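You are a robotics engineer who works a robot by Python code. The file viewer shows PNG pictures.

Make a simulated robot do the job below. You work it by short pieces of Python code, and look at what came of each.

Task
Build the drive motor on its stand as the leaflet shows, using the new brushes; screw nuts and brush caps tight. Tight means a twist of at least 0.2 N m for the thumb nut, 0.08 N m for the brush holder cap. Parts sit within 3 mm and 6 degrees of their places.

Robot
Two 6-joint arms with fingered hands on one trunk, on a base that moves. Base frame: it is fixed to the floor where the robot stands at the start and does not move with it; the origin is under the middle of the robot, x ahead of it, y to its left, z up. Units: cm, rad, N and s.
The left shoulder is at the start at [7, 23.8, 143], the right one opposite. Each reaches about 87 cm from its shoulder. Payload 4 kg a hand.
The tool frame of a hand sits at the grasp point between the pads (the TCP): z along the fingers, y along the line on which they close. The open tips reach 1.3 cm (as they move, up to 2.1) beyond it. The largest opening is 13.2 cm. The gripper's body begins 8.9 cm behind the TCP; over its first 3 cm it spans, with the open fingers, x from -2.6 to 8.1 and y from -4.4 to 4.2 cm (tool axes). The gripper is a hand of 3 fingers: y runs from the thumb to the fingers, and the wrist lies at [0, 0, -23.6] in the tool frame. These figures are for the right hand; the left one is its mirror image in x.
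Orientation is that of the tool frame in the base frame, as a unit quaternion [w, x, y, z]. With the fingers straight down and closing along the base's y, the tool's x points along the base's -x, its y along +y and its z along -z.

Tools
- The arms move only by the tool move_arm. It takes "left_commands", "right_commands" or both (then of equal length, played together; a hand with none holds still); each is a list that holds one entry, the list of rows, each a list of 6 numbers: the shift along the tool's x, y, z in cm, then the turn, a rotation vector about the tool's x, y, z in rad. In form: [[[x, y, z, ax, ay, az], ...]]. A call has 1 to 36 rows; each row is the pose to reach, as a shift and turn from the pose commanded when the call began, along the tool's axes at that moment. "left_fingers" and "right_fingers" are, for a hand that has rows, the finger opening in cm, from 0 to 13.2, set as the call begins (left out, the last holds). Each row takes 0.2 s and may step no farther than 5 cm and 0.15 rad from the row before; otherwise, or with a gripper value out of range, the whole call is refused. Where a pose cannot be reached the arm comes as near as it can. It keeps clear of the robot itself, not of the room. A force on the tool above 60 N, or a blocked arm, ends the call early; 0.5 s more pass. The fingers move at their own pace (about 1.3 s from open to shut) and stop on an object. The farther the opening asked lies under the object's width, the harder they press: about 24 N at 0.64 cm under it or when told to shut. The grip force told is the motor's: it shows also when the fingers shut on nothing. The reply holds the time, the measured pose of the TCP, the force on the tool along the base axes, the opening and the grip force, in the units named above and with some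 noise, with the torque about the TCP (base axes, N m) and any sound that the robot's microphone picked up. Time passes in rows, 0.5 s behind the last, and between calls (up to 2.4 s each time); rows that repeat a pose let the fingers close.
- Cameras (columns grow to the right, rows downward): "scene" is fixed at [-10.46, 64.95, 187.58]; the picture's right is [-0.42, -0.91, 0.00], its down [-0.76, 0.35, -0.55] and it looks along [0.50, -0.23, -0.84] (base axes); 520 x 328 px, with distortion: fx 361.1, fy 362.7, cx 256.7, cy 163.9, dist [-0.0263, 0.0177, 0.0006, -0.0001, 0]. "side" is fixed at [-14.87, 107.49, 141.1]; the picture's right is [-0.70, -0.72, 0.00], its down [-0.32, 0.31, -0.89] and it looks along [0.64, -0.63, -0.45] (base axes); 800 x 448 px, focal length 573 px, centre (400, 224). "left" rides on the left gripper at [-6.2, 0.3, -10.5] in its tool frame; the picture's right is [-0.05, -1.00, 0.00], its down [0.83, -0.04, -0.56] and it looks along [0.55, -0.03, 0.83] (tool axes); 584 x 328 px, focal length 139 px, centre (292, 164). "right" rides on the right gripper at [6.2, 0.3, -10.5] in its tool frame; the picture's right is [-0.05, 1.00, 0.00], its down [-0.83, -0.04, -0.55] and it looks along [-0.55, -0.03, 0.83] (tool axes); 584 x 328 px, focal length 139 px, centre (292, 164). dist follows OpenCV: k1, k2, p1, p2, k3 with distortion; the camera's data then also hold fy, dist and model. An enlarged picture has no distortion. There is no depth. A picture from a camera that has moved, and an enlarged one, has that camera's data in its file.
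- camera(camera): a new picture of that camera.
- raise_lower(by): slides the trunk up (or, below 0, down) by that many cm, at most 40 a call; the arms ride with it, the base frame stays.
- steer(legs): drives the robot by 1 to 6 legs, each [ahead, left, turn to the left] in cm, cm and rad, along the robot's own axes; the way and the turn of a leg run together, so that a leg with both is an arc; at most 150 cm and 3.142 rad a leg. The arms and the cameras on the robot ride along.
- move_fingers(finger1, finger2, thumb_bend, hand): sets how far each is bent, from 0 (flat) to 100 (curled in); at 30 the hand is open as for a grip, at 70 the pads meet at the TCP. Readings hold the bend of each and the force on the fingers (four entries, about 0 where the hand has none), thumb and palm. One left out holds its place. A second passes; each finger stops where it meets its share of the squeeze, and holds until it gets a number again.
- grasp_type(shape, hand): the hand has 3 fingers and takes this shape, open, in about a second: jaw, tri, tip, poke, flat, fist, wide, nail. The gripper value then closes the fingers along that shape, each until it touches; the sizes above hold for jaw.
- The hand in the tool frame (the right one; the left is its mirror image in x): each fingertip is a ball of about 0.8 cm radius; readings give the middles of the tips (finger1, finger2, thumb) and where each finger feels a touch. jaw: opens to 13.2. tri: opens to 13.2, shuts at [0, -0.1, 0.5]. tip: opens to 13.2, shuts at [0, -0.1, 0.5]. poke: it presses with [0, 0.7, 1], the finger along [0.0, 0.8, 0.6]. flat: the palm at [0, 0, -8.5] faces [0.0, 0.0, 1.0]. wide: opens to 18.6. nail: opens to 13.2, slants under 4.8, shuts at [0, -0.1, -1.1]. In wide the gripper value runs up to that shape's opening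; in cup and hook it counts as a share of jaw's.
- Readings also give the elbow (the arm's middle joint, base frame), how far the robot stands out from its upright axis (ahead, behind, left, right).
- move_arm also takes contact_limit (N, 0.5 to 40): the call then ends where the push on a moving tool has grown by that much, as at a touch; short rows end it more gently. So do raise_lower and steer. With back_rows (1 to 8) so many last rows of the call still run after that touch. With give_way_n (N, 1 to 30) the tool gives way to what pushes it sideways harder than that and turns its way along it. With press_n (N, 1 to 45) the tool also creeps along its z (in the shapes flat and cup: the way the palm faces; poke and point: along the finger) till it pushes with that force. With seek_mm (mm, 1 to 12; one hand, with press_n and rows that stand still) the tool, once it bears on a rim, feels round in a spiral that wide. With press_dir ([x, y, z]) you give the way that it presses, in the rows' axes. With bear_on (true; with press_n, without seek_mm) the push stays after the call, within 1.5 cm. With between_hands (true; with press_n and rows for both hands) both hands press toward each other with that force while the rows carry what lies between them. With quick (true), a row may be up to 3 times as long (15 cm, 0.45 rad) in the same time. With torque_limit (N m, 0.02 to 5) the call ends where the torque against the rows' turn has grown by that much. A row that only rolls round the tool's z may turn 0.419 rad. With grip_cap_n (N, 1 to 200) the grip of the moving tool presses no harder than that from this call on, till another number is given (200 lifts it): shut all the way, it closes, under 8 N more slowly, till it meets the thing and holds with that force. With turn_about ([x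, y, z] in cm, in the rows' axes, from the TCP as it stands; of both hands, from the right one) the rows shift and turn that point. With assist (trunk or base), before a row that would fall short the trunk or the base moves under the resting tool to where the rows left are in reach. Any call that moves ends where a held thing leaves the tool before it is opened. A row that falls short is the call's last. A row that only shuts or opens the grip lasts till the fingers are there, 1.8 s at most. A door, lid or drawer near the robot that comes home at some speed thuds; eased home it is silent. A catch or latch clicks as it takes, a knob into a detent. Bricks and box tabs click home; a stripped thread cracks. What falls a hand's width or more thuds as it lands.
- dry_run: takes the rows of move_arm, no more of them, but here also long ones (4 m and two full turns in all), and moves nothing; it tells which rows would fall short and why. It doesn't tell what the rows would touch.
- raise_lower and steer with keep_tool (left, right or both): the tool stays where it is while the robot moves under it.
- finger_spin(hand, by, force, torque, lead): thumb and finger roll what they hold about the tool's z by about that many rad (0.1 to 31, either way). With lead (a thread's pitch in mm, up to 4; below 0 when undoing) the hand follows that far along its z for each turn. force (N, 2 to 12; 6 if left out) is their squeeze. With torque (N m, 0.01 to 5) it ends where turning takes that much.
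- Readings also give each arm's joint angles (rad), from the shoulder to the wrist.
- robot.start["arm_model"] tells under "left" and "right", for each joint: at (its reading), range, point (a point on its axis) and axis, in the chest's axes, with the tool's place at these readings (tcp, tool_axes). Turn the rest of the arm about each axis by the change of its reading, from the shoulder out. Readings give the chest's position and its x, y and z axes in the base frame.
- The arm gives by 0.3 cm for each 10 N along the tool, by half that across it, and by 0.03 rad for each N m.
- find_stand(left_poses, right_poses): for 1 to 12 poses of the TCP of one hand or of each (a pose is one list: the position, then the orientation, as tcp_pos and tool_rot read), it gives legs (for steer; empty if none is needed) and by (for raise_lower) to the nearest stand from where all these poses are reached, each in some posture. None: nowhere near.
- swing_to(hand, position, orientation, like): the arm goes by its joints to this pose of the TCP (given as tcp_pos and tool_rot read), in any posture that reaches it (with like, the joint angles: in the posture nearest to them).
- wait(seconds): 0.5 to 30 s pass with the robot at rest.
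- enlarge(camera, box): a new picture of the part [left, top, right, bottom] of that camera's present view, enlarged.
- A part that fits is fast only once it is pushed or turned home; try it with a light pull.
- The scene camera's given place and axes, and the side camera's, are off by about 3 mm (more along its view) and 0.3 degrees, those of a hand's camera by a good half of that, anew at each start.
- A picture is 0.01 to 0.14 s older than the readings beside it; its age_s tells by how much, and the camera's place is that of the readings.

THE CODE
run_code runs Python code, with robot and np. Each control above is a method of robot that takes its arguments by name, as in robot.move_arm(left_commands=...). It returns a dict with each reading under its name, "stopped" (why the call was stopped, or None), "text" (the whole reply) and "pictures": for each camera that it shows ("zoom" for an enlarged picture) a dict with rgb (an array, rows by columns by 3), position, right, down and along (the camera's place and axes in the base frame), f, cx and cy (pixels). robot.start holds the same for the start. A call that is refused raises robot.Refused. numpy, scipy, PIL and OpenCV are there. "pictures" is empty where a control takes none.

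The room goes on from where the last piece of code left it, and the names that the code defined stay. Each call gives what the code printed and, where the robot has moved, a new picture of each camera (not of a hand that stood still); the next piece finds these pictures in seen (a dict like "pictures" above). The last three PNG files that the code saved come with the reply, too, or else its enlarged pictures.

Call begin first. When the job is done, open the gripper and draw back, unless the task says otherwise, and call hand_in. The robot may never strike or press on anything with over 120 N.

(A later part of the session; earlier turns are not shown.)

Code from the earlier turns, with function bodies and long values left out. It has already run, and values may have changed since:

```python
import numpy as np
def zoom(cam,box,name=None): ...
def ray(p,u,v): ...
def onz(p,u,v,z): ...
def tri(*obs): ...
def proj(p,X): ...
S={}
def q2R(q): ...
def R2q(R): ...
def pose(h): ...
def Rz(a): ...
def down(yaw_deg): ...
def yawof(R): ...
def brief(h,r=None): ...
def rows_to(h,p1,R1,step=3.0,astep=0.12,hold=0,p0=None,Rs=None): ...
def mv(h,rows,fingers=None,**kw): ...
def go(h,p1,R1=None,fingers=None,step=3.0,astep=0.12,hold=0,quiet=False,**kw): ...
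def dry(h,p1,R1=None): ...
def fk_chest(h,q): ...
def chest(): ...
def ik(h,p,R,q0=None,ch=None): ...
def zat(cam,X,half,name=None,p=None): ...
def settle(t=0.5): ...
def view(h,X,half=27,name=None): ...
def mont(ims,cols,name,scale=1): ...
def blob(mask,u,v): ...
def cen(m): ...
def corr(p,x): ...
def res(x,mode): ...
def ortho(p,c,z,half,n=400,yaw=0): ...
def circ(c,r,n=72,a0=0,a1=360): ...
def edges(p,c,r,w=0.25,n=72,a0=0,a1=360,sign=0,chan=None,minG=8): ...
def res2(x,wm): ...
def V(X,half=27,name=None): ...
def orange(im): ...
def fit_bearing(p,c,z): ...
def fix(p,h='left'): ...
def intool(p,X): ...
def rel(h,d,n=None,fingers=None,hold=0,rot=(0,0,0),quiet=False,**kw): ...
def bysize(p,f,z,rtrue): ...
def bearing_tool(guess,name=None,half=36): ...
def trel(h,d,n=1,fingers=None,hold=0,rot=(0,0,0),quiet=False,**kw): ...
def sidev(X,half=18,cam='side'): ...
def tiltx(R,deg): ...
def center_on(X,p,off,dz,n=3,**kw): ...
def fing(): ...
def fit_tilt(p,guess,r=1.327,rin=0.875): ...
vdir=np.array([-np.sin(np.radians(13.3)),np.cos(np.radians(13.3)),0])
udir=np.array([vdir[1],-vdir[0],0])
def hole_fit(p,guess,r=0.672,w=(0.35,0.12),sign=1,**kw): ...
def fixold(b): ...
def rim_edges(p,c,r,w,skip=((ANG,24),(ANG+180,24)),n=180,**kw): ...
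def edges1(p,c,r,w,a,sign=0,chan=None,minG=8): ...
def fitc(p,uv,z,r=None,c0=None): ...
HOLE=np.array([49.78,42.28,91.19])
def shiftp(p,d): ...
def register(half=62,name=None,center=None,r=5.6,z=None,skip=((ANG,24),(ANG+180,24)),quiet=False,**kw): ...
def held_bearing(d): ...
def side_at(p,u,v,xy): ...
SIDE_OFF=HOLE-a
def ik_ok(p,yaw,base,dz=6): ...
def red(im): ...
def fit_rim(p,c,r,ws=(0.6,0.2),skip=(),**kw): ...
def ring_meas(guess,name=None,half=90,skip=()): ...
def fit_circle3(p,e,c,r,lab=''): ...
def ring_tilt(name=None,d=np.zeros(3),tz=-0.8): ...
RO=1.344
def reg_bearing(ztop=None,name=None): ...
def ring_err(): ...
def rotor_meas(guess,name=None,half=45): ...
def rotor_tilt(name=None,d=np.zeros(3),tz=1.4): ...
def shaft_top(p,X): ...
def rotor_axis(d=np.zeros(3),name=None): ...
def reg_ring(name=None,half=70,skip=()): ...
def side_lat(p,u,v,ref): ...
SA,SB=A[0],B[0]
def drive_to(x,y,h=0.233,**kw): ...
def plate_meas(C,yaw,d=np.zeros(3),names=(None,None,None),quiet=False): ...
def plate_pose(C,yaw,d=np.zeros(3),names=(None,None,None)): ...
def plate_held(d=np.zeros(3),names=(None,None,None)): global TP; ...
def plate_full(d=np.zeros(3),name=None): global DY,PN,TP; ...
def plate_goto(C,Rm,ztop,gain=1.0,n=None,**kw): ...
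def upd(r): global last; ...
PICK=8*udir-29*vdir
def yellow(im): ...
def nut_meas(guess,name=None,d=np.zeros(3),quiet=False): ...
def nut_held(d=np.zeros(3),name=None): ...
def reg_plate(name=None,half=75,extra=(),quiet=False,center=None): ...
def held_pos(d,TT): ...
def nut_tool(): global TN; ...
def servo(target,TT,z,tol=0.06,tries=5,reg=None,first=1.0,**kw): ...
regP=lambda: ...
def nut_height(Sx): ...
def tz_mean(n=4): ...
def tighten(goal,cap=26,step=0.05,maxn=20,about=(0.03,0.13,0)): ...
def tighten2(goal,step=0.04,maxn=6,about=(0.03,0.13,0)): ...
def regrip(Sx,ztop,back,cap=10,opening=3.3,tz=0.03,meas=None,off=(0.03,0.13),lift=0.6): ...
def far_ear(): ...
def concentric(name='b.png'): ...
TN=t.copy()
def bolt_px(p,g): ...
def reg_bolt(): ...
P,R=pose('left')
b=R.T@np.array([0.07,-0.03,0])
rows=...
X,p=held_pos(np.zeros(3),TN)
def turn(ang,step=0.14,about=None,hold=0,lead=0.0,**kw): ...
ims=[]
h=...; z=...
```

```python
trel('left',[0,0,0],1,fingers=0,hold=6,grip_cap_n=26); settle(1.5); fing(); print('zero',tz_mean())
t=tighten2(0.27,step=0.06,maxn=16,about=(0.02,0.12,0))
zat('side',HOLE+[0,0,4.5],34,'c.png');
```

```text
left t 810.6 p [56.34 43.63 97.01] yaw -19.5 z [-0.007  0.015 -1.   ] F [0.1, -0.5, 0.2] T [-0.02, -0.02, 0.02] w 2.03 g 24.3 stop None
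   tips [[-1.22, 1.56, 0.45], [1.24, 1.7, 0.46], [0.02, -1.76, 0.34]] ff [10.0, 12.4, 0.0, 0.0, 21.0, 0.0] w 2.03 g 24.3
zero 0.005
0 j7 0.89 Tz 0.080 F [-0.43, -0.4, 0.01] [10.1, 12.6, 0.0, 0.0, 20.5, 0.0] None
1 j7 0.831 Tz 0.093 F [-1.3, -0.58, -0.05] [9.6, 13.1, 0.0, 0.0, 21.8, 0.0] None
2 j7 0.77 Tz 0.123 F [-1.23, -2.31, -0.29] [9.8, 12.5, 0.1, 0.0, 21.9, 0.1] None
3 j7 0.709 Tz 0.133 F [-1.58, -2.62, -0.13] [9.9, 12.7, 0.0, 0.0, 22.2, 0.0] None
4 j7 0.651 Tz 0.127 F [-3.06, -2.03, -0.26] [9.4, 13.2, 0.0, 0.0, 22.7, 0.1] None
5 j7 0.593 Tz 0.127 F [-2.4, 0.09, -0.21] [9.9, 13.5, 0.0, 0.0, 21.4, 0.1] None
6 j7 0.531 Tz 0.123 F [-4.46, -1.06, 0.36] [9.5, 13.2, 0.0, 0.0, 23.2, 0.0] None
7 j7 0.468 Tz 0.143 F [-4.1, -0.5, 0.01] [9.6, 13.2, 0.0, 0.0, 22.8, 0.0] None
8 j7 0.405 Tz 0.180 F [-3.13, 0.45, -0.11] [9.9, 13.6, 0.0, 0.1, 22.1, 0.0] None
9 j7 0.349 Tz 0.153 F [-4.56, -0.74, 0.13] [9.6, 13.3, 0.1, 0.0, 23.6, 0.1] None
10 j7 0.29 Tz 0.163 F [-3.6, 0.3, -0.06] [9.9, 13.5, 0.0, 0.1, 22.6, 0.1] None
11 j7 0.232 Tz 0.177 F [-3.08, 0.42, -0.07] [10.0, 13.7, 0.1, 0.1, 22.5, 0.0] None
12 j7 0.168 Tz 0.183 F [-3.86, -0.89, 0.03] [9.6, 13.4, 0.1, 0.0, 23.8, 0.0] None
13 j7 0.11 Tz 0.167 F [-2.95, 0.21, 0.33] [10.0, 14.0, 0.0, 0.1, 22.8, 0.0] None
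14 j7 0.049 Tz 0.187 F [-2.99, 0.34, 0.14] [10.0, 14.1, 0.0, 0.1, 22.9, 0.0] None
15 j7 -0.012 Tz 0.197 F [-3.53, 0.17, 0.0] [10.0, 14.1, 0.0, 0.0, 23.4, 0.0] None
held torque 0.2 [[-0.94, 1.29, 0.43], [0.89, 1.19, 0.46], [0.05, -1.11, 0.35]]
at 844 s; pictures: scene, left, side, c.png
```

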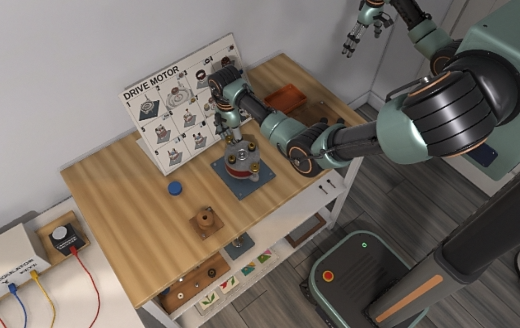

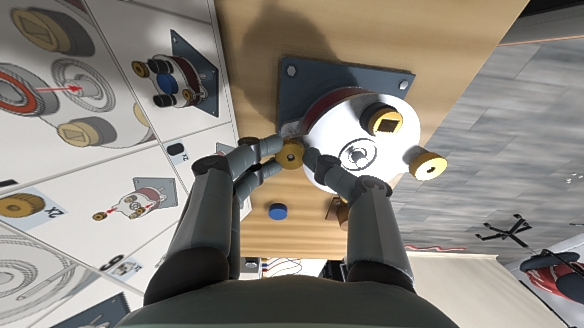

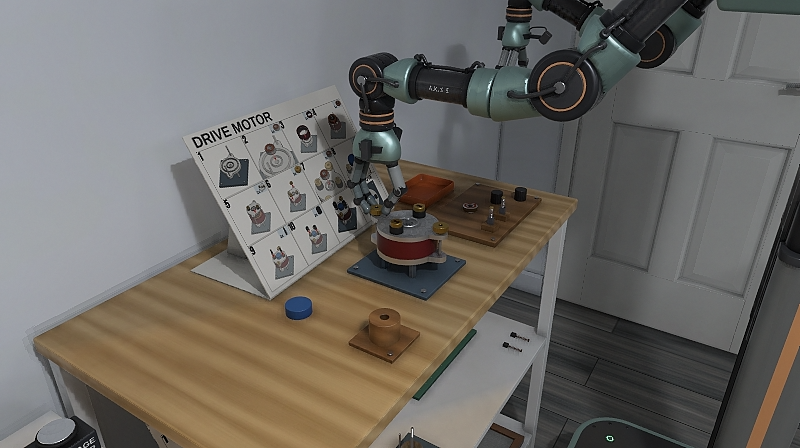

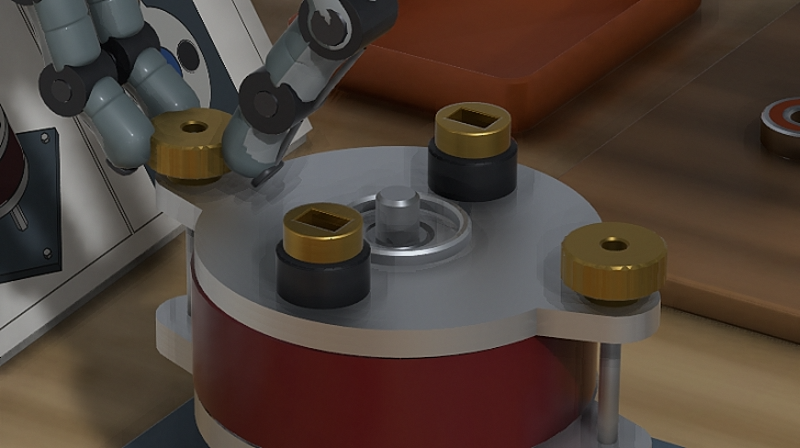

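```python
t=tighten2(0.28,step=0.09,maxn=14,about=(0.02,0.12,0))
zat('side',HOLE+[0,0,4.5],34,'c.png');
```

```text
0 j7 -0.099 Tz 0.247 F [-3.27, 0.29, 0.19] [10.1, 14.4, 0.0, 0.1, 23.6, 0.1] None
1 j7 -0.188 Tz 0.217 F [-4.14, -0.75, -0.3] [10.1, 13.5, 0.0, 0.1, 24.3, 0.0] None
2 j7 -0.278 Tz 0.253 F [-3.66, 0.05, -0.17] [10.2, 14.3, 0.0, 0.0, 23.8, 0.0] None
3 j7 -0.368 Tz 0.243 F [-3.26, 0.05, 0.06] [10.3, 14.6, 0.0, 0.2, 24.0, 0.0] None
4 j7 -0.457 Tz 0.253 F [-3.42, 0.15, 0.0] [10.4, 14.7, 0.1, 0.1, 24.3, 0.0] None
5 j7 -0.548 Tz 0.273 F [-4.37, -1.52, -0.25] [11.0, 14.3, 0.0, 0.0, 25.1, 0.0] None
6 j7 -0.637 Tz 0.300 F [-3.28, -0.34, -0.2] [10.5, 15.7, 0.0, 0.0, 25.3, 0.0] None
held torque 0.3025 [[-0.82, 1.26, 0.45], [0.84, 1.26, 0.56], [0.04, -1.24, 0.39]]
at 857 s; pictures: scene, left, side, c.png
```

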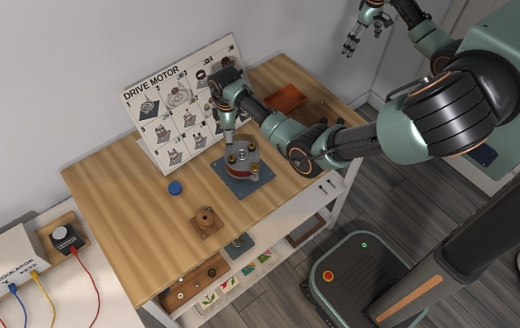

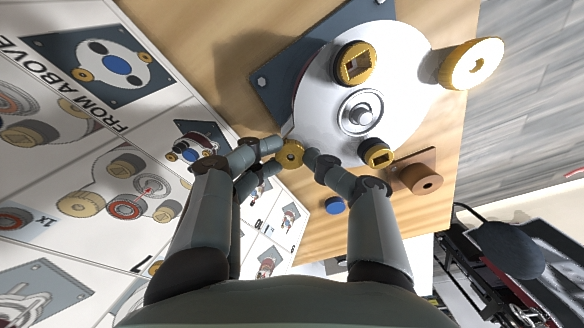

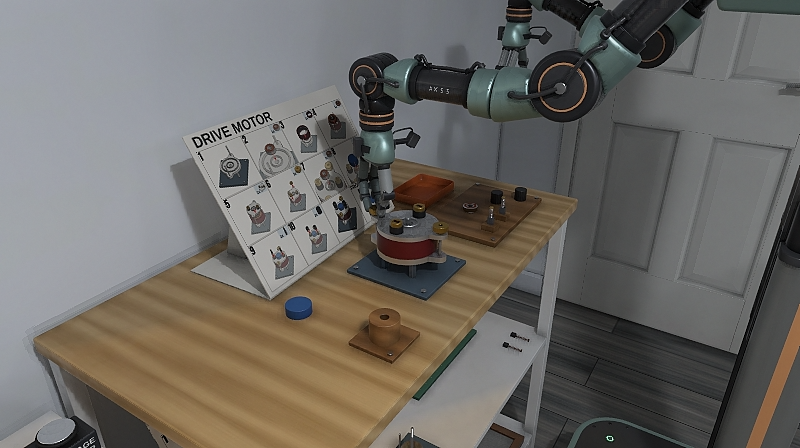

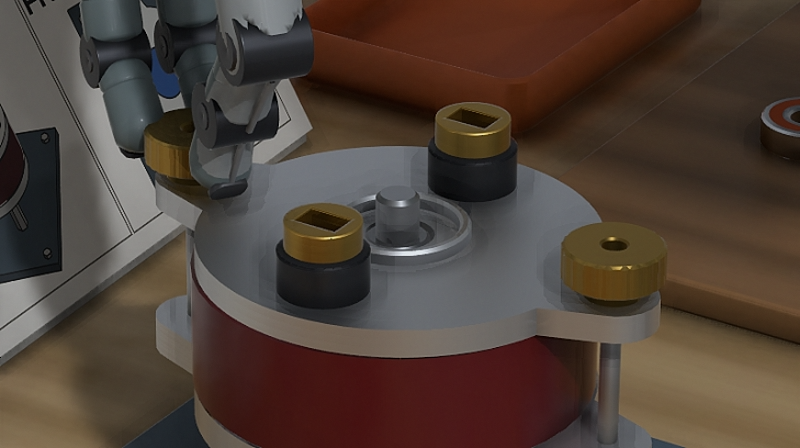

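```python
def unload(a=0.12,about=(0.02,0.12,0)):
    mv('left',[[0,0,0,0,0,-a/2],[0,0,0,0,0,-a]],turn_about=list(about)); print('unloaded',tz_mean(2))
def goto_grip(Sx,ztop,yaw,cap=26,tz=0.1,opening=3.3,meas=None,off=(0.02,0.12),safe=100.5):
    meas=meas or nut_meas
    P,R=pose('left'); 
    if P[2]<safe-0.3: rel('left',[0,0,safe-P[2]],n=4,quiet=True)
    Rk=down(yaw); dy=np.radians((yaw-yawof(pose('left')[1])+180)%360-180)
    j7=S['left_joint angles'][6]
    if abs(j7+dy)>2.9: dy-=np.sign(dy)*2*np.pi
    if abs(dy)>2.8: turn(-dy/2,step=0.149)
    go('left',np.array([Sx[0],Sx[1],safe])-Rk@[off[0],off[1],0],Rk,fingers=opening,astep=0.14,quiet=True); settle()
    t,X,p=meas([Sx[0],Sx[1],ztop],quiet=True); e=t-[off[0],off[1],tz+1.9]; trel('left',e,3,quiet=True)
    for i in range(5):
        settle(); t,X,p=meas([Sx[0],Sx[1],ztop],quiet=True); e=t-[off[0],off[1],tz]; print('   centring',e)
        if (np.hypot(*e[:2])<0.1 and abs(e[2])<0.09) or i==4: break
        trel('left',e*(1 if i==0 else 0.7),5 if i==0 else 2,quiet=True,contact_limit=5)
    trel('left',[0,0,0],1,fingers=0,hold=7,grip_cap_n=cap,quiet=True); settle(1.5); fing(); print('j7',S['left_joint angles'][6],'zero',tz_mean())
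unload(); trel('left',[0,0,0],1,fingers=3.3,hold=3)
goto_grip(SB,96.98,55)
t=tighten2(0.29,step=0.08,maxn=22,about=(0.02,0.12,0))
zat('side',HOLE+[0,0,4.5],34,'c.png');
```

```text
unloaded 0.065
left t 860.7 p [56.27 43.85 96.94] yaw -103.8 z [-0.008  0.017 -1.   ] F [0.6, 0.6, -0.1] T [-0.04, -0.04, 0.03] w 3.29 g 0.1 stop None
   centring [-0.014  0.062  1.783]
   centring [ 0.025 -0.094  0.034]
   tips [[-1.16, 1.5, 0.52], [1.16, 1.74, 0.51], [0.0, -1.7, 0.31]] ff [10.8, 11.4, 0.0, 0.0, 22.8, 0.0] w 1.91 g 23.9
j7 2.323 zero -0.0275
0 j7 2.253 Tz 0.110 F [1.0, -0.74, -0.14] [10.9, 11.7, 0.0, 0.0, 22.9, 0.1] None
1 j7 2.169 Tz 0.103 F [-0.12, -2.23, 0.04] [10.7, 12.1, 0.0, 0.0, 22.6, 0.0] None
2 j7 2.087 Tz 0.120 F [-0.48, -2.67, 0.25] [10.3, 12.5, 0.0, 0.1, 22.6, 0.0] None
3 j7 2.014 Tz 0.137 F [0.65, -1.09, -0.13] [11.1, 12.2, 0.0, 0.0, 22.6, 0.1] None
4 j7 1.93 Tz 0.150 F [0.68, -1.62, -0.27] [9.8, 12.8, 0.0, 0.0, 22.1, 0.0] None
5 j7 1.852 Tz 0.120 F [-0.32, -2.85, -0.18] [9.6, 13.2, 0.0, 0.0, 22.6, 0.0] None
6 j7 1.772 Tz 0.133 F [-0.3, -2.97, -0.07] [9.6, 13.5, 0.0, 0.0, 22.8, 0.0] None
7 j7 1.691 Tz 0.163 F [1.81, -3.68, -0.03] [9.8, 12.7, 0.1, 0.0, 23.3, 0.1] None
8 j7 1.609 Tz 0.180 F [1.22, -3.53, -0.42] [9.8, 13.0, 0.0, 0.0, 23.3, 0.1] None
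9 j7 1.529 Tz 0.177 F [1.45, -3.15, -0.5] [9.9, 13.1, 0.0, 0.0, 23.4, 0.1] None
10 j7 1.452 Tz 0.183 F [1.68, -3.74, -0.52] [9.9, 13.6, 0.1, 0.0, 23.6, 0.1] None
11 j7 1.374 Tz 0.187 F [0.43, -0.77, 0.0] [10.6, 14.9, 0.0, 0.0, 22.4, 0.1] None
12 j7 1.293 Tz 0.187 F [0.71, -1.32, 0.31] [10.4, 15.2, 0.0, 0.1, 22.4, 0.0] None
13 j7 1.213 Tz 0.173 F [0.82, -0.56, 0.3] [10.6, 15.7, 0.0, 0.0, 22.5, 0.0] None
14 j7 1.134 Tz 0.220 F [1.57, -2.58, -0.19] [10.4, 15.0, 0.0, 0.0, 23.4, 0.1] None
15 j7 1.056 Tz 0.230 F [-0.32, -2.52, 0.15] [9.7, 15.9, 0.0, 0.0, 23.5, 0.0] None
16 j7 0.974 Tz 0.247 F [0.74, -1.52, -0.3] [10.2, 16.6, 0.0, 0.0, 23.1, 0.1] None
17 j7 0.899 Tz 0.217 F [0.03, -2.54, -0.52] [10.2, 16.4, 0.0, 0.0, 24.1, 0.0] None
18 j7 0.819 Tz 0.273 F [1.09, -3.55, -0.48] [11.6, 16.7, 0.0, 0.1, 24.0, 0.1] None
19 j7 0.74 Tz 0.253 F [1.25, -3.54, -0.26] [11.7, 16.6, 0.0, 0.0, 24.1, 0.1] None
20 j7 0.66 Tz 0.277 F [-0.42, -2.67, 0.06] [11.0, 17.5, 0.0, 0.1, 24.4, 0.0] None
21 j7 0.581 Tz 0.300 F [-0.44, -2.74, 0.17] [11.1, 17.8, 0.0, 0.0, 24.6, 0.1] None
held torque 0.28500000000000003 [[-0.8, 1.16, 0.5], [0.85, 1.12, 0.42], [0.09, -1.22, 0.36]]
at 916 s; pictures: scene, left, side, c.png
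```

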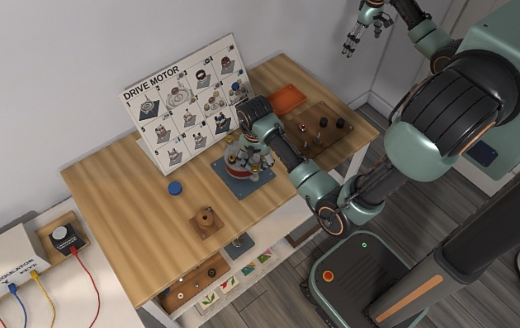

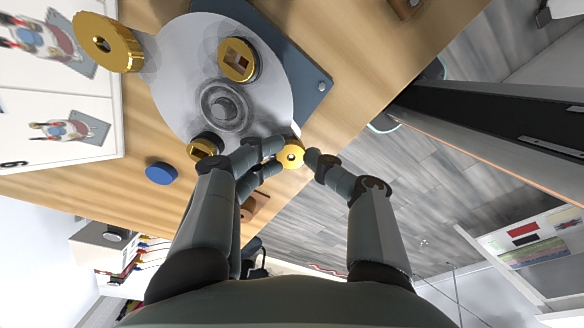

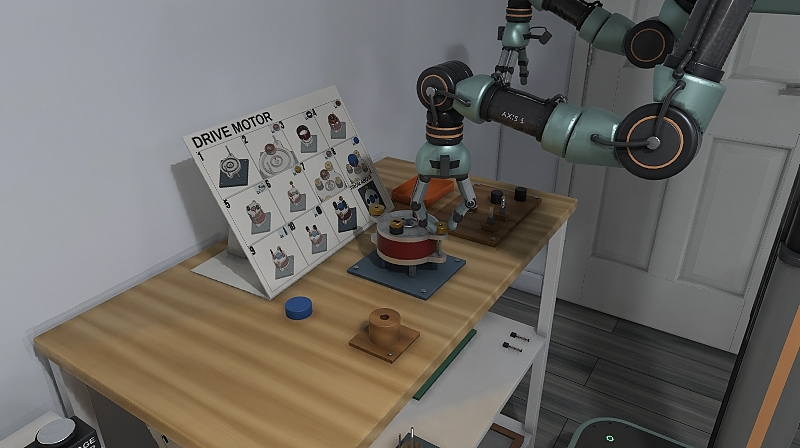

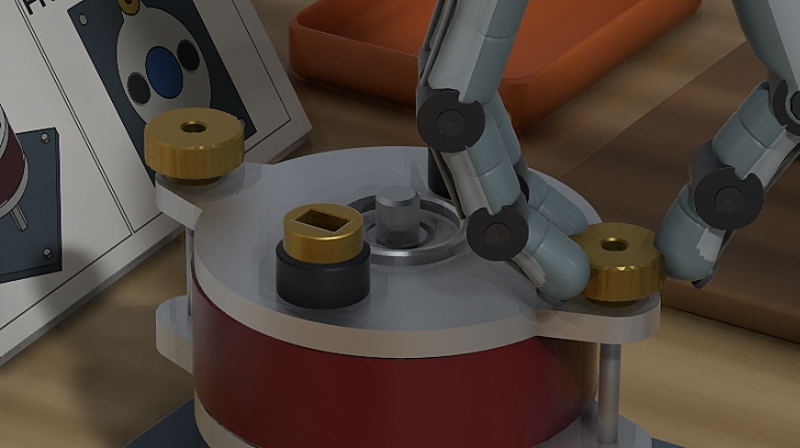

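```python
t=tighten2(0.30,step=0.06,maxn=2,about=(0.02,0.12,0))
unload(0.15); trel('left',[0,0,0],1,fingers=3.3,hold=3)
goto_grip(SA,96.98,20)
t=tighten2(0.27,step=0.05,maxn=8,about=(0.02,0.12,0))
unload(0.15); trel('left',[0,0,0],1,fingers=3.4,hold=3); rel('left',[0,0,4],n=4); settle()
zat('side',HOLE+[0,0,4.5],34,'c.png'); print(nut_height(SA)[0],nut_height(SB)[0])
```

```text
0 j7 0.517 Tz 0.283 F [1.09, -3.4, -0.42] [12.3, 17.3, 0.1, 0.1, 24.5, 0.0] None
1 j7 0.463 Tz 0.307 F [0.82, -3.29, -0.39] [12.4, 17.7, 0.0, 0.1, 24.6, 0.1] None
held torque 0.28750000000000003 [[-0.87, 1.16, 0.51], [0.79, 1.22, 0.5], [0.06, -1.13, 0.37]]
unloaded -0.05
left t 925.0 p [43.18 40.79 97.25] yaw -43.8 z [-0.003 -0.003 -1.   ] F [0.3, -0.1, -0.2] T [0.01, 0.01, 0.03] w 3.24 g 0.1 stop None
   centring [ 0.016 -0.088  1.888]
   centring [0.144 0.046 0.077]
   centring [-0.007  0.042  0.046]
   tips [[-1.15, 1.67, 0.55], [1.25, 1.76, 0.58], [0.03, -1.67, 0.4]] ff [12.3, 10.4, 0.0, 0.0, 23.7, 0.1] w 1.78 g 24.0
j7 1.623 zero -0.024999999999999998
0 j7 1.585 Tz 0.097 F [1.74, -2.75, -0.03] [11.8, 11.2, 0.1, 0.0, 24.9, 0.0] None
1 j7 1.531 Tz 0.187 F [1.52, -2.67, 0.22] [11.4, 12.1, 0.0, 0.0, 25.1, 0.0] None
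2 j7 1.489 Tz 0.250 F [0.56, -2.67, -1.55] [11.1, 13.7, 0.1, 0.0, 25.4, 0.0] None
3 j7 1.436 Tz 0.303 F [0.36, -2.56, -0.08] [10.5, 17.7, 0.1, 0.1, 26.0, 0.1] None
held torque 0.3125 [[-0.8, 1.34, 0.5], [0.74, 1.24, 0.42], [0.11, -1.16, 0.35]]
unloaded 0.035
left t 952.3 p [56.26 43.63 97.16] yaw 17.1 z [-0.005  0.003 -1.   ] F [0.3, -0.6, -0.2] T [-0.01, 0.04, 0.02] w 3.44 g 0.0 stop None
left t 954.1 p [ 56.42  43.78 100.88] yaw 17.1 z [-0.002  0.002 -1.   ] F [0.3, -0.9, -0.1] T [0.04, 0.03, 0.05] w 3.44 g 0.1 stop None
  nut top z 97.071 lat -0.036 px (np.float64(392.5), np.float64(229.0)) 58
  nut top z 96.988 lat -0.071 px (np.float64(388.5), np.float64(236.0)) 60
97.07122188393893 96.98807980603763
at 955 s; pictures: scene, left, side, c.png
```

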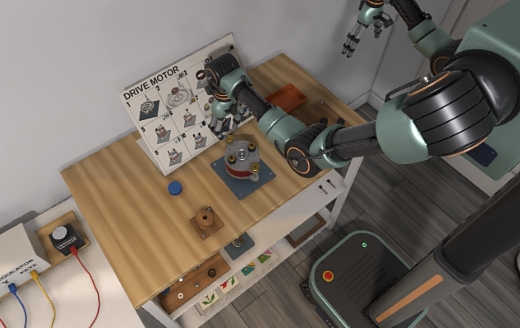

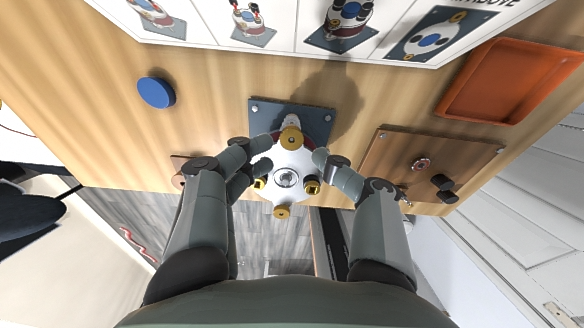

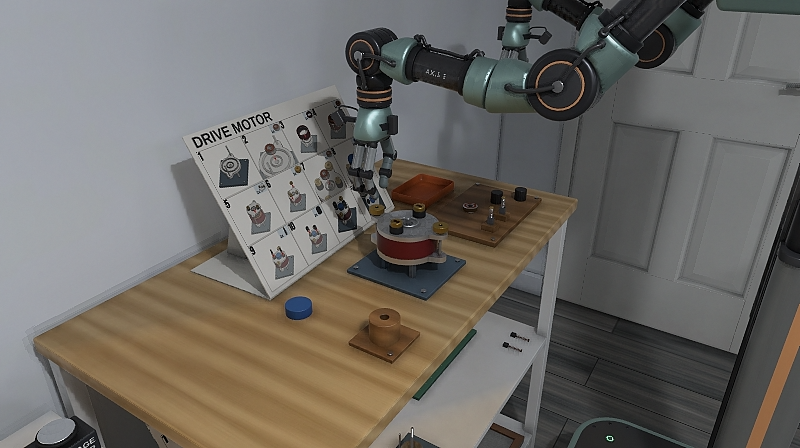

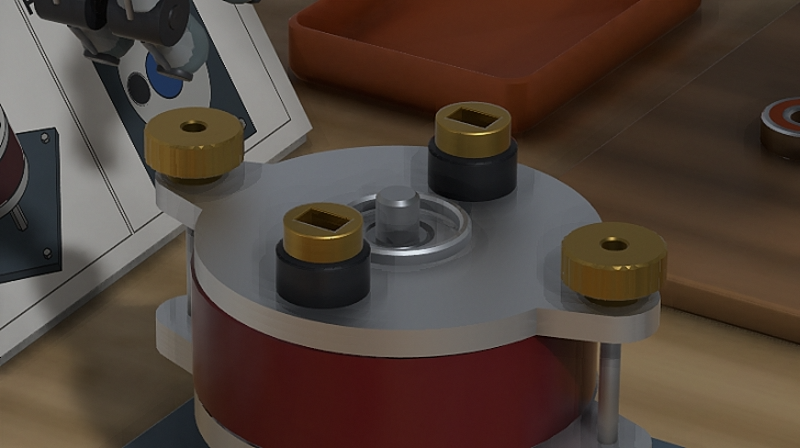

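```python
Rq=down(-76.7)
go('left',np.array([HOLE[0],HOLE[1],101.0])-Rq@[-6.2,0.3,0],Rq,fingers=8,astep=0.14); settle()
d,c=concentric(); SHAFT=c.copy()
tg=57*udir+26*vdir; tg[2]=101
go('left',tg,Rq,fingers=3.8,astep=0.14)
drive_to(PICK[0],PICK[1])
B2=np.array([56.54,15.92,88.42]); C1=np.array([54.8,8.7,89.8]); C2=np.array([52.15,3.35,89.8])
go('left',[56.0,13,95],Rq,step=2); settle()
def bearing_tool(guess,name=None,half=36):
    p=V(guess,half,name); f,er=fit_bearing(p,guess,guess[2]); X=bysize(p,f,guess[2],RO)
    print('bearing world',X,'tool',intool(p,X),'r',round(f[2],3),'er',round(er,4)); return intool(p,X),X,p
t,X,p=bearing_tool(B2); B2=X.copy()
pc1=V(C1,26); pc2=V(C2,30); sC=zat('side',(C1+C2)/2-[0,0,1],18)
mont([pc1['rgb'],pc2['rgb'],sC['rgb']],2,'c.png')
```

```text
left t 957.4 p [ 47.82  48.07 101.21] yaw -76.8 z [ 0.003 -0.005 -1.   ] F [-0.4, 0.1, 0.3] T [0.0, 0.01, 0.0] w 7.94 g 0.1 stop None
  regPlate shift [ 0.136 -0.029  0.027] r 5.591 er 0.0039 82
shaft top rel. plate centre [0.043 0.02  1.07 ] u,v 0.0467845736945619 0.009791125263039695 r 0.4834313247799468 0.004486370623675129
left t 959.3 p [ 49.57  38.54 100.94] yaw -76.7 z [ 0.007  0.002 -1.   ] F [0.7, 0.0, 0.7] T [0.02, -0.03, -0.03] w 3.62 g 0.1 stop None
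base [14.76, -26.14, 0.247] None
left t 963.1 p [55.89 13.   94.88] yaw -76.8 z [ 0.001  0.002 -1.   ] F [-0.7, -0.3, -0.5] T [-0.01, -0.03, -0.03] w 3.77 g 0.1 stop None
bearing world [56.524 15.901 88.426] tool [2.681 1.263 6.603] r 1.344 er 0.0031
at 964 s; pictures: scene, right, left, side, a.png, b.png, c.png
```

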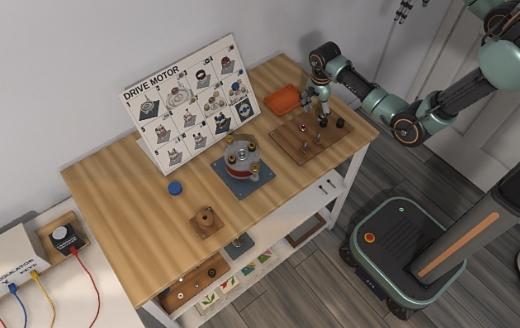

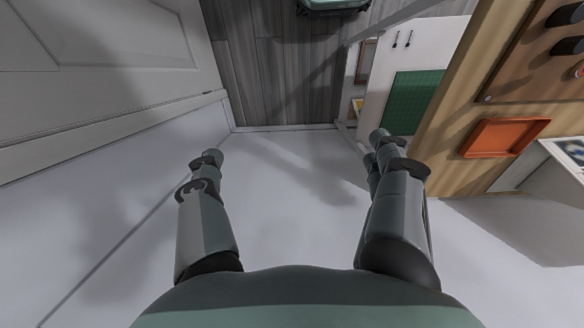

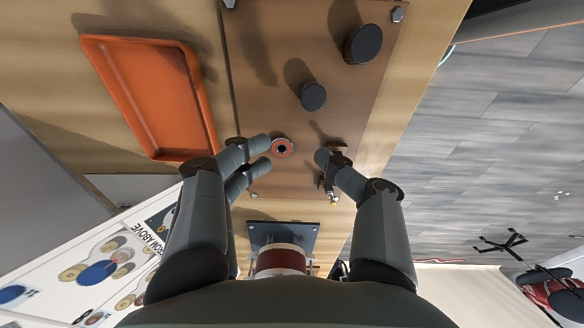

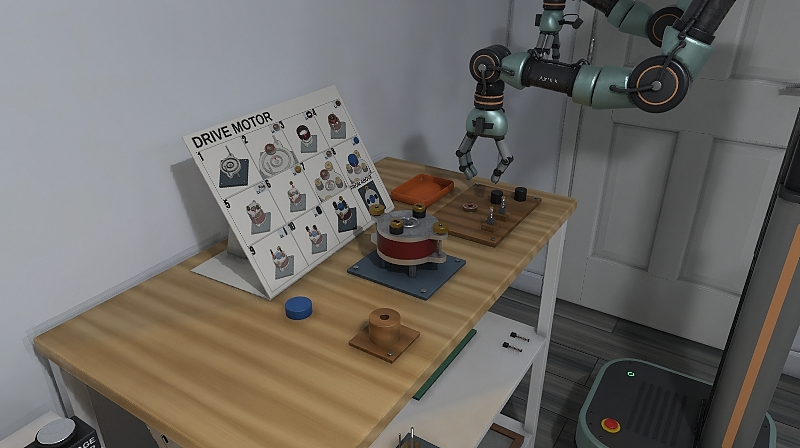

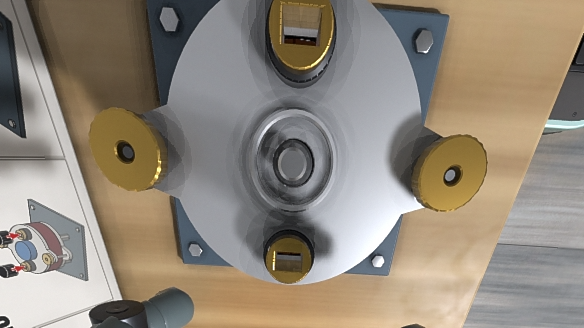

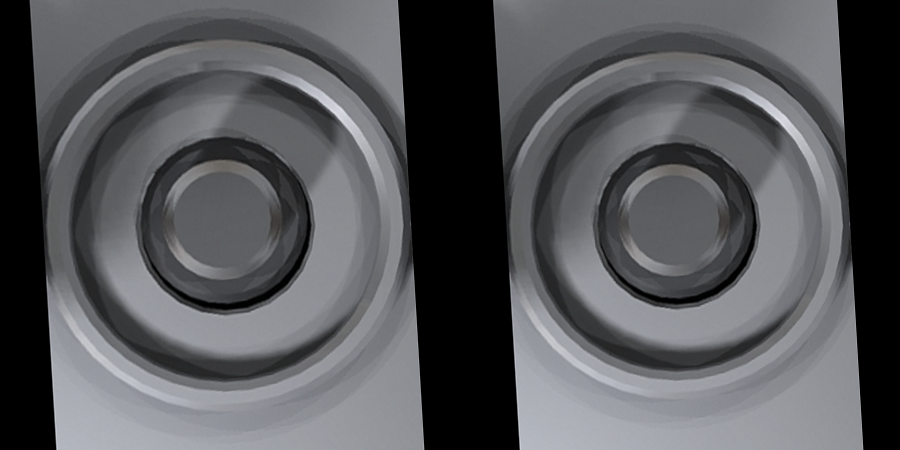

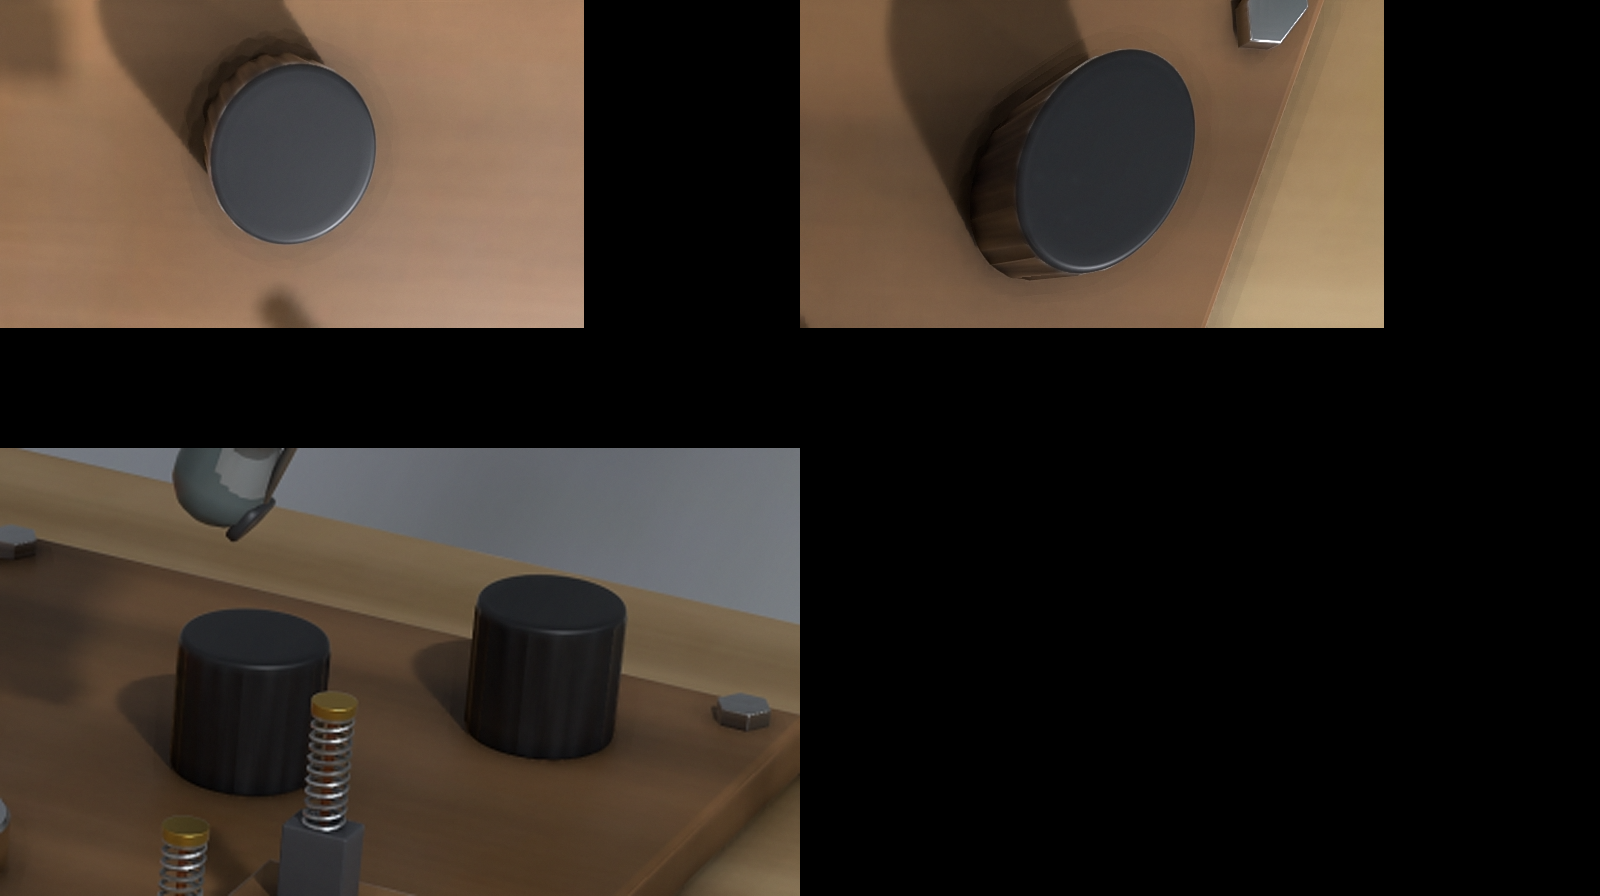

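```python
def bluish(im): return (im[...,2]-im[...,0])/(im.sum(2)+30)*600
sCo=dict(sC); sCo['position']=sC['position']+SIDE_OFF
for pc,C,uv in((pc1,C1,(254,636-448)),(pc2,C2,(551,603-448))):
    c=C.copy()
    for w in(0.5,0.15):
        e=edges(pc,c,1.35,w,sign=-1,chan=bluish); f,er=fitc(pc,e,c[2],c0=c); c[:2]=f[:2]
    X=tri((pc,*proj(pc,c)[0]),(sCo,*uv))[0]; print(f,er,X); C[:]=X
print('cap foot',side_at(sCo,251,793-448,C1[:2]+1.42*np.array([-0.576,0.817])))
Ru=tiltx(down(-100),-1.5)
go('left',B2+[0,0,3.2],Ru,fingers=3.7,step=1.0); settle()
t,X,p=bearing_tool(B2); assert np.linalg.norm(X-B2)<0.5
center_on(X,p,[0,0.08],-1.3); settle()
t,X,p=bearing_tool(B2)
center_on(X,p,[0,0.08],-2.0,n=14,contact_limit=2.5); settle(); fing(); print(S.get('left_touch'))
t,X,p=bearing_tool(B2,'a.png'); zat('side',B2+[0,0,1.5],26,'b.png');
```

```text
[54.913  8.513  1.365] 0.006406622973490705 [54.944  8.503 89.946]
[52.092  3.273  1.362] 0.005768262469710073 [52.127  3.295 89.904]
cap foot [53.987  9.565 87.466]
left t 965.0 p [56.61 15.96 91.57] yaw -99.8 z [ 0.022 -0.01  -1.   ] F [0.0, -0.2, 0.2] T [-0.01, 0.01, 0.02] w 3.76 g 0.1 stop None
bearing world [56.483 15.92  88.314] tool [ 0.069 -0.132  3.296] r 1.333 er 0.0012
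left t 966.3 p [56.28 15.97 90.25] yaw -99.8 z [ 0.022 -0.01  -1.   ] F [-1.3, -0.7, 0.1] T [0.01, -0.02, 0.02] w 3.76 g 0.1 stop None
bearing world [56.494 15.973 88.334] tool [0.063 0.105 2.04 ] r 1.334 er 0.0014
left t 970.0 p [56.5  16.08 88.72] yaw -99.8 z [ 0.023 -0.009 -1.   ] F [1.0, 0.5, 0.6] T [0.01, 0.04, -0.02] w 3.79 g 0.0 stop stopped in row 14 (left hand): the force on the tool changed by as much as was asked; the commanded pose now lies on the row's line, as far along as the tool got
   tips [[-1.19, 2.57, 0.51], [1.22, 2.71, 0.42], [-0.03, -2.74, 0.43]] ff [0.0, 0.0, 0.1, 0.1, 0.3, 0.0] w 3.66 g 0.1
[None, None, [0.44, -3.02, 1.43]]
bearing world [56.552 16.017 88.351] tool [0.006 0.042 0.405] r 1.335 er 0.0015
at 971 s; pictures: scene, left, side, a.png, b.png
```

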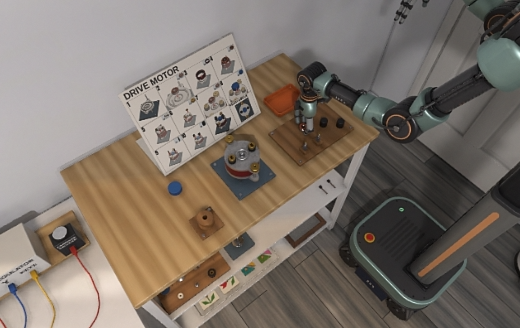

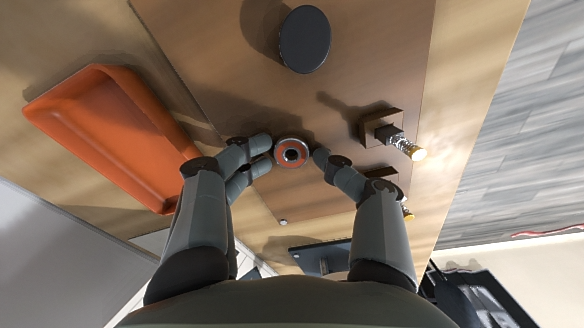

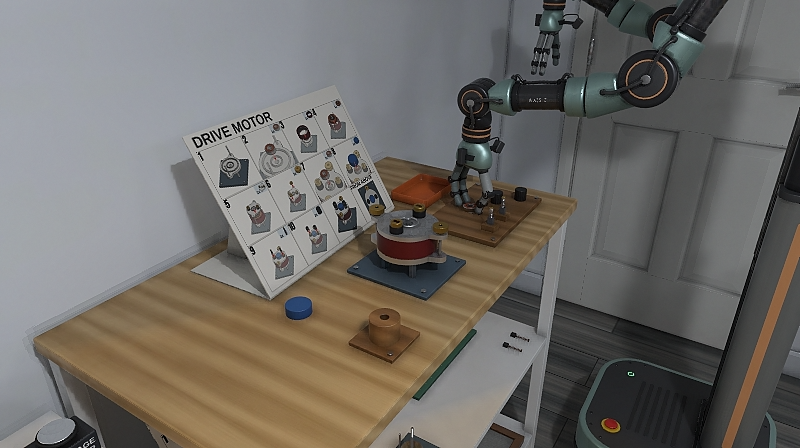

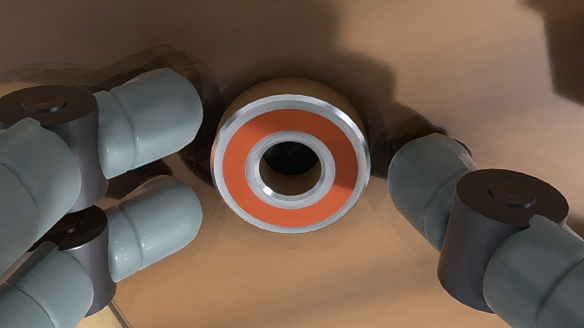

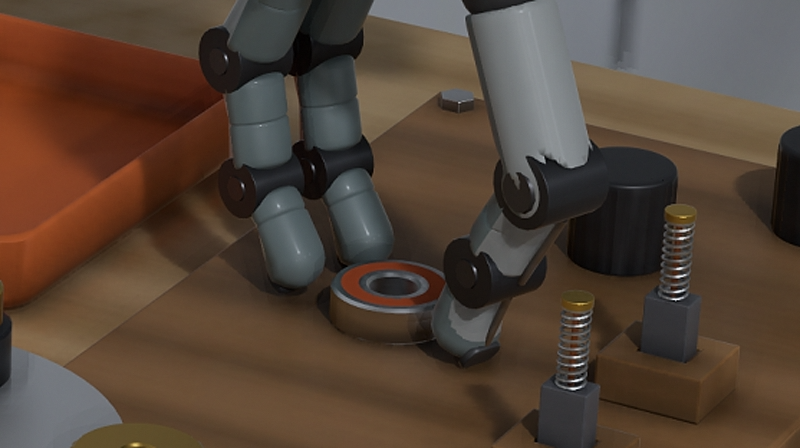

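```python
import inspect
print(pose('left'))
```

```text
(array([56.47, 16.08, 88.72]), array([[ 0.171,  0.985,  0.023],
       [ 0.985, -0.17 , -0.009],
       [-0.005,  0.025, -1.   ]]))
at 971 s; pictures: none, as the robot has not moved
```

```python
settle()
B2=np.array([56.55,16.0,88.4])
t,X,p=bearing_tool(B2,'b2')
x=fit_tilt(p,X)
print(pose('left'))
pp=robot.camera(camera='left')['pictures']['left']
from PIL import Image
Image.fromarray(pp['rgb']).resize((1168,656)).save('l.png')
```

```text
Traceback (most recent call last):
  File "code109", line 11, in bearing_tool
    p=V(guess,half,name); f,er=fit_bearing(p,guess,guess[2]); X=bysize(p,f,guess[2],RO)
  File "code17", line 19, in V
    def V(X,half=27,name=None): return fix(zat('left',X,half,name))
                                           ~~~^^^^^^^^^^^^^^^^^^^^
  File "code11", line 13, in zat
    return zoom(cam,[u-hw,v-half,u+hw,v+half],name)
  File "code2", line 5, in zoom
    if name: Image.fromarray(z['rgb']).save(name)
             ~~~~~~~~~~~~~~~~~~~~~~~~~~~~~~^^^^^^
ValueError: unknown file extension:
at 971 s; pictures: scene, side, 1734_zoom.png
```

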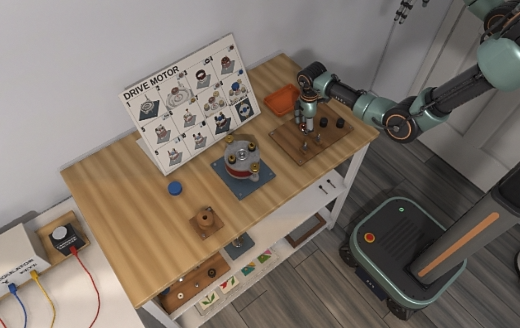

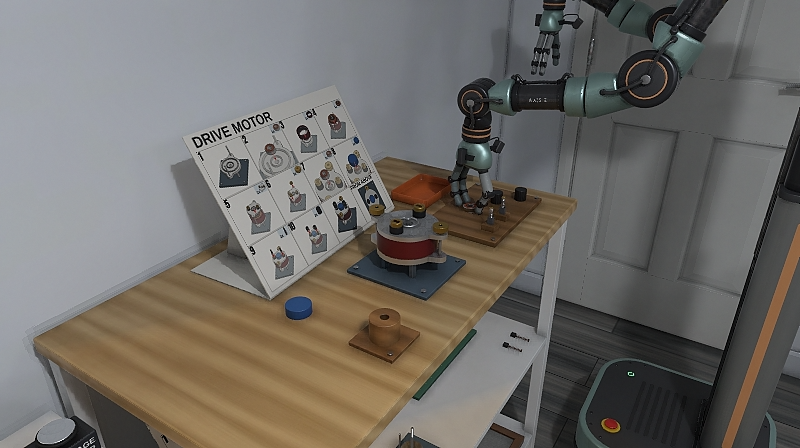

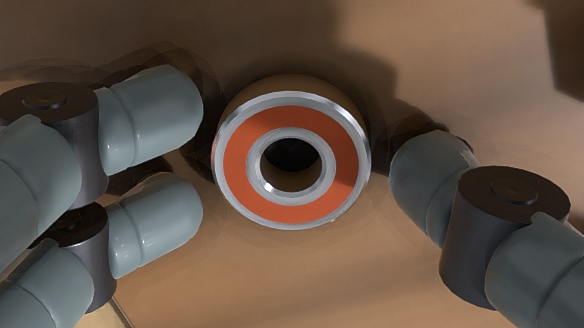

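```python
t,X,p=bearing_tool(B2,'b2.png')
trel('left',[0,0,0],1,fingers=3.0,hold=3)
trel('left',[0,0,0],1,hold=5,press_n=9)
trel('left',[0,0,0],1,fingers=0,hold=7,press_n=9,grip_cap_n=4); fing()
settle(); t,X,p=bearing_tool(B2,'b2g.png'); fit_tilt(p,X)
```

```text
bearing world [56.555 16.025 88.348] tool [0.002 0.036 0.407] r 1.338 er 0.0016
left t 972.5 p [56.46 16.08 88.75] yaw -99.7 z [ 0.019 -0.007 -1.   ] F [-0.6, 0.5, 1.2] T [-0.01, 0.02, -0.02] w 3.24 g 0.0 stop None
left t 974.4 p [56.51 16.13 88.69] yaw -99.7 z [ 0.015 -0.003 -1.   ] F [-2.0, 0.2, 8.3] T [0.05, 0.26, 0.03] w 2.99 g 0.0 stop None
left t 976.6 p [56.31 15.99 88.58] yaw -99.7 z [ 0.014 -0.004 -1.   ] F [-1.6, 0.1, 8.7] T [0.03, 0.25, -0.01] w 2.48 g 3.7 stop None
   tips [[-1.16, 2.0, 0.52], [1.16, 1.96, 0.46], [0.02, -2.2, 0.39]] ff [2.0, 1.3, 0.1, 0.0, 11.2, 0.0] w 2.48 g 3.7
bearing world [56.331 15.97  88.312] tool [-0.029 -0.004  0.381] r 1.333 er 0.0015
  tilt fit: centre [56.32  15.89  88.451] tool [-0.109 -0.     0.242] tilt deg [-0.059 -0.044] er 0.0016
at 977 s; pictures: scene, left, side, b2.png, b2g.png
```

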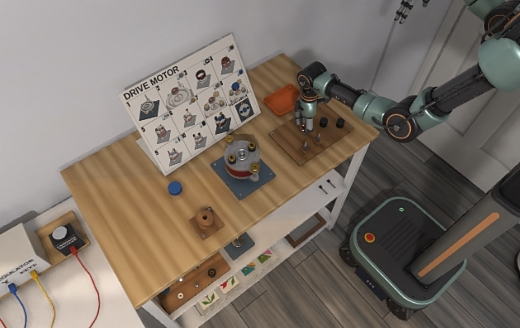

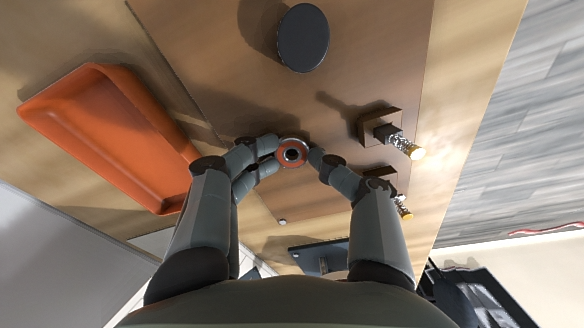

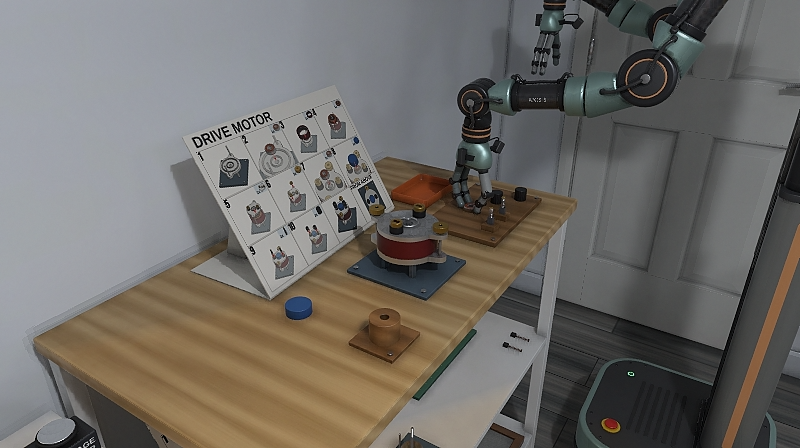

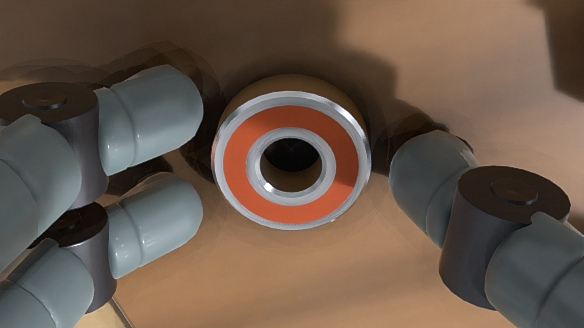

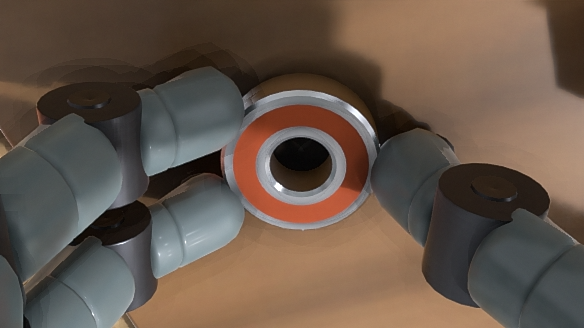

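```python
rel('left',[0,0,1.0],n=5); settle(); fing()
P,R=pose('left'); g=P+R@np.array([0,0,0.38])
t,X,p=bearing_tool(g,'b2g.png'); fit_tilt(p,X)
```

```text
left t 978.4 p [56.33 16.05 89.37] yaw -99.8 z [ 0.022 -0.008 -1.   ] F [0.2, -0.7, -0.6] T [0.0, -0.02, 0.0] w 2.32 g 3.8 stop None
   tips [[-1.27, 2.07, 0.6], [1.16, 1.96, 0.46], [0.0, -2.24, 0.51]] ff [2.4, 1.6, 0.0, 0.1, 3.9, 0.1] w 2.32 g 4.0
bearing world [56.416 15.935 89.042] tool [-0.053  0.029  0.392] r 1.35 er 0.0089
  tilt fit: centre [56.401 15.874 89.15 ] tool [-0.116  0.027  0.285] tilt deg [-1.803 -0.422] er 0.0018
at 979 s; pictures: scene, left, side, b2g.png
```

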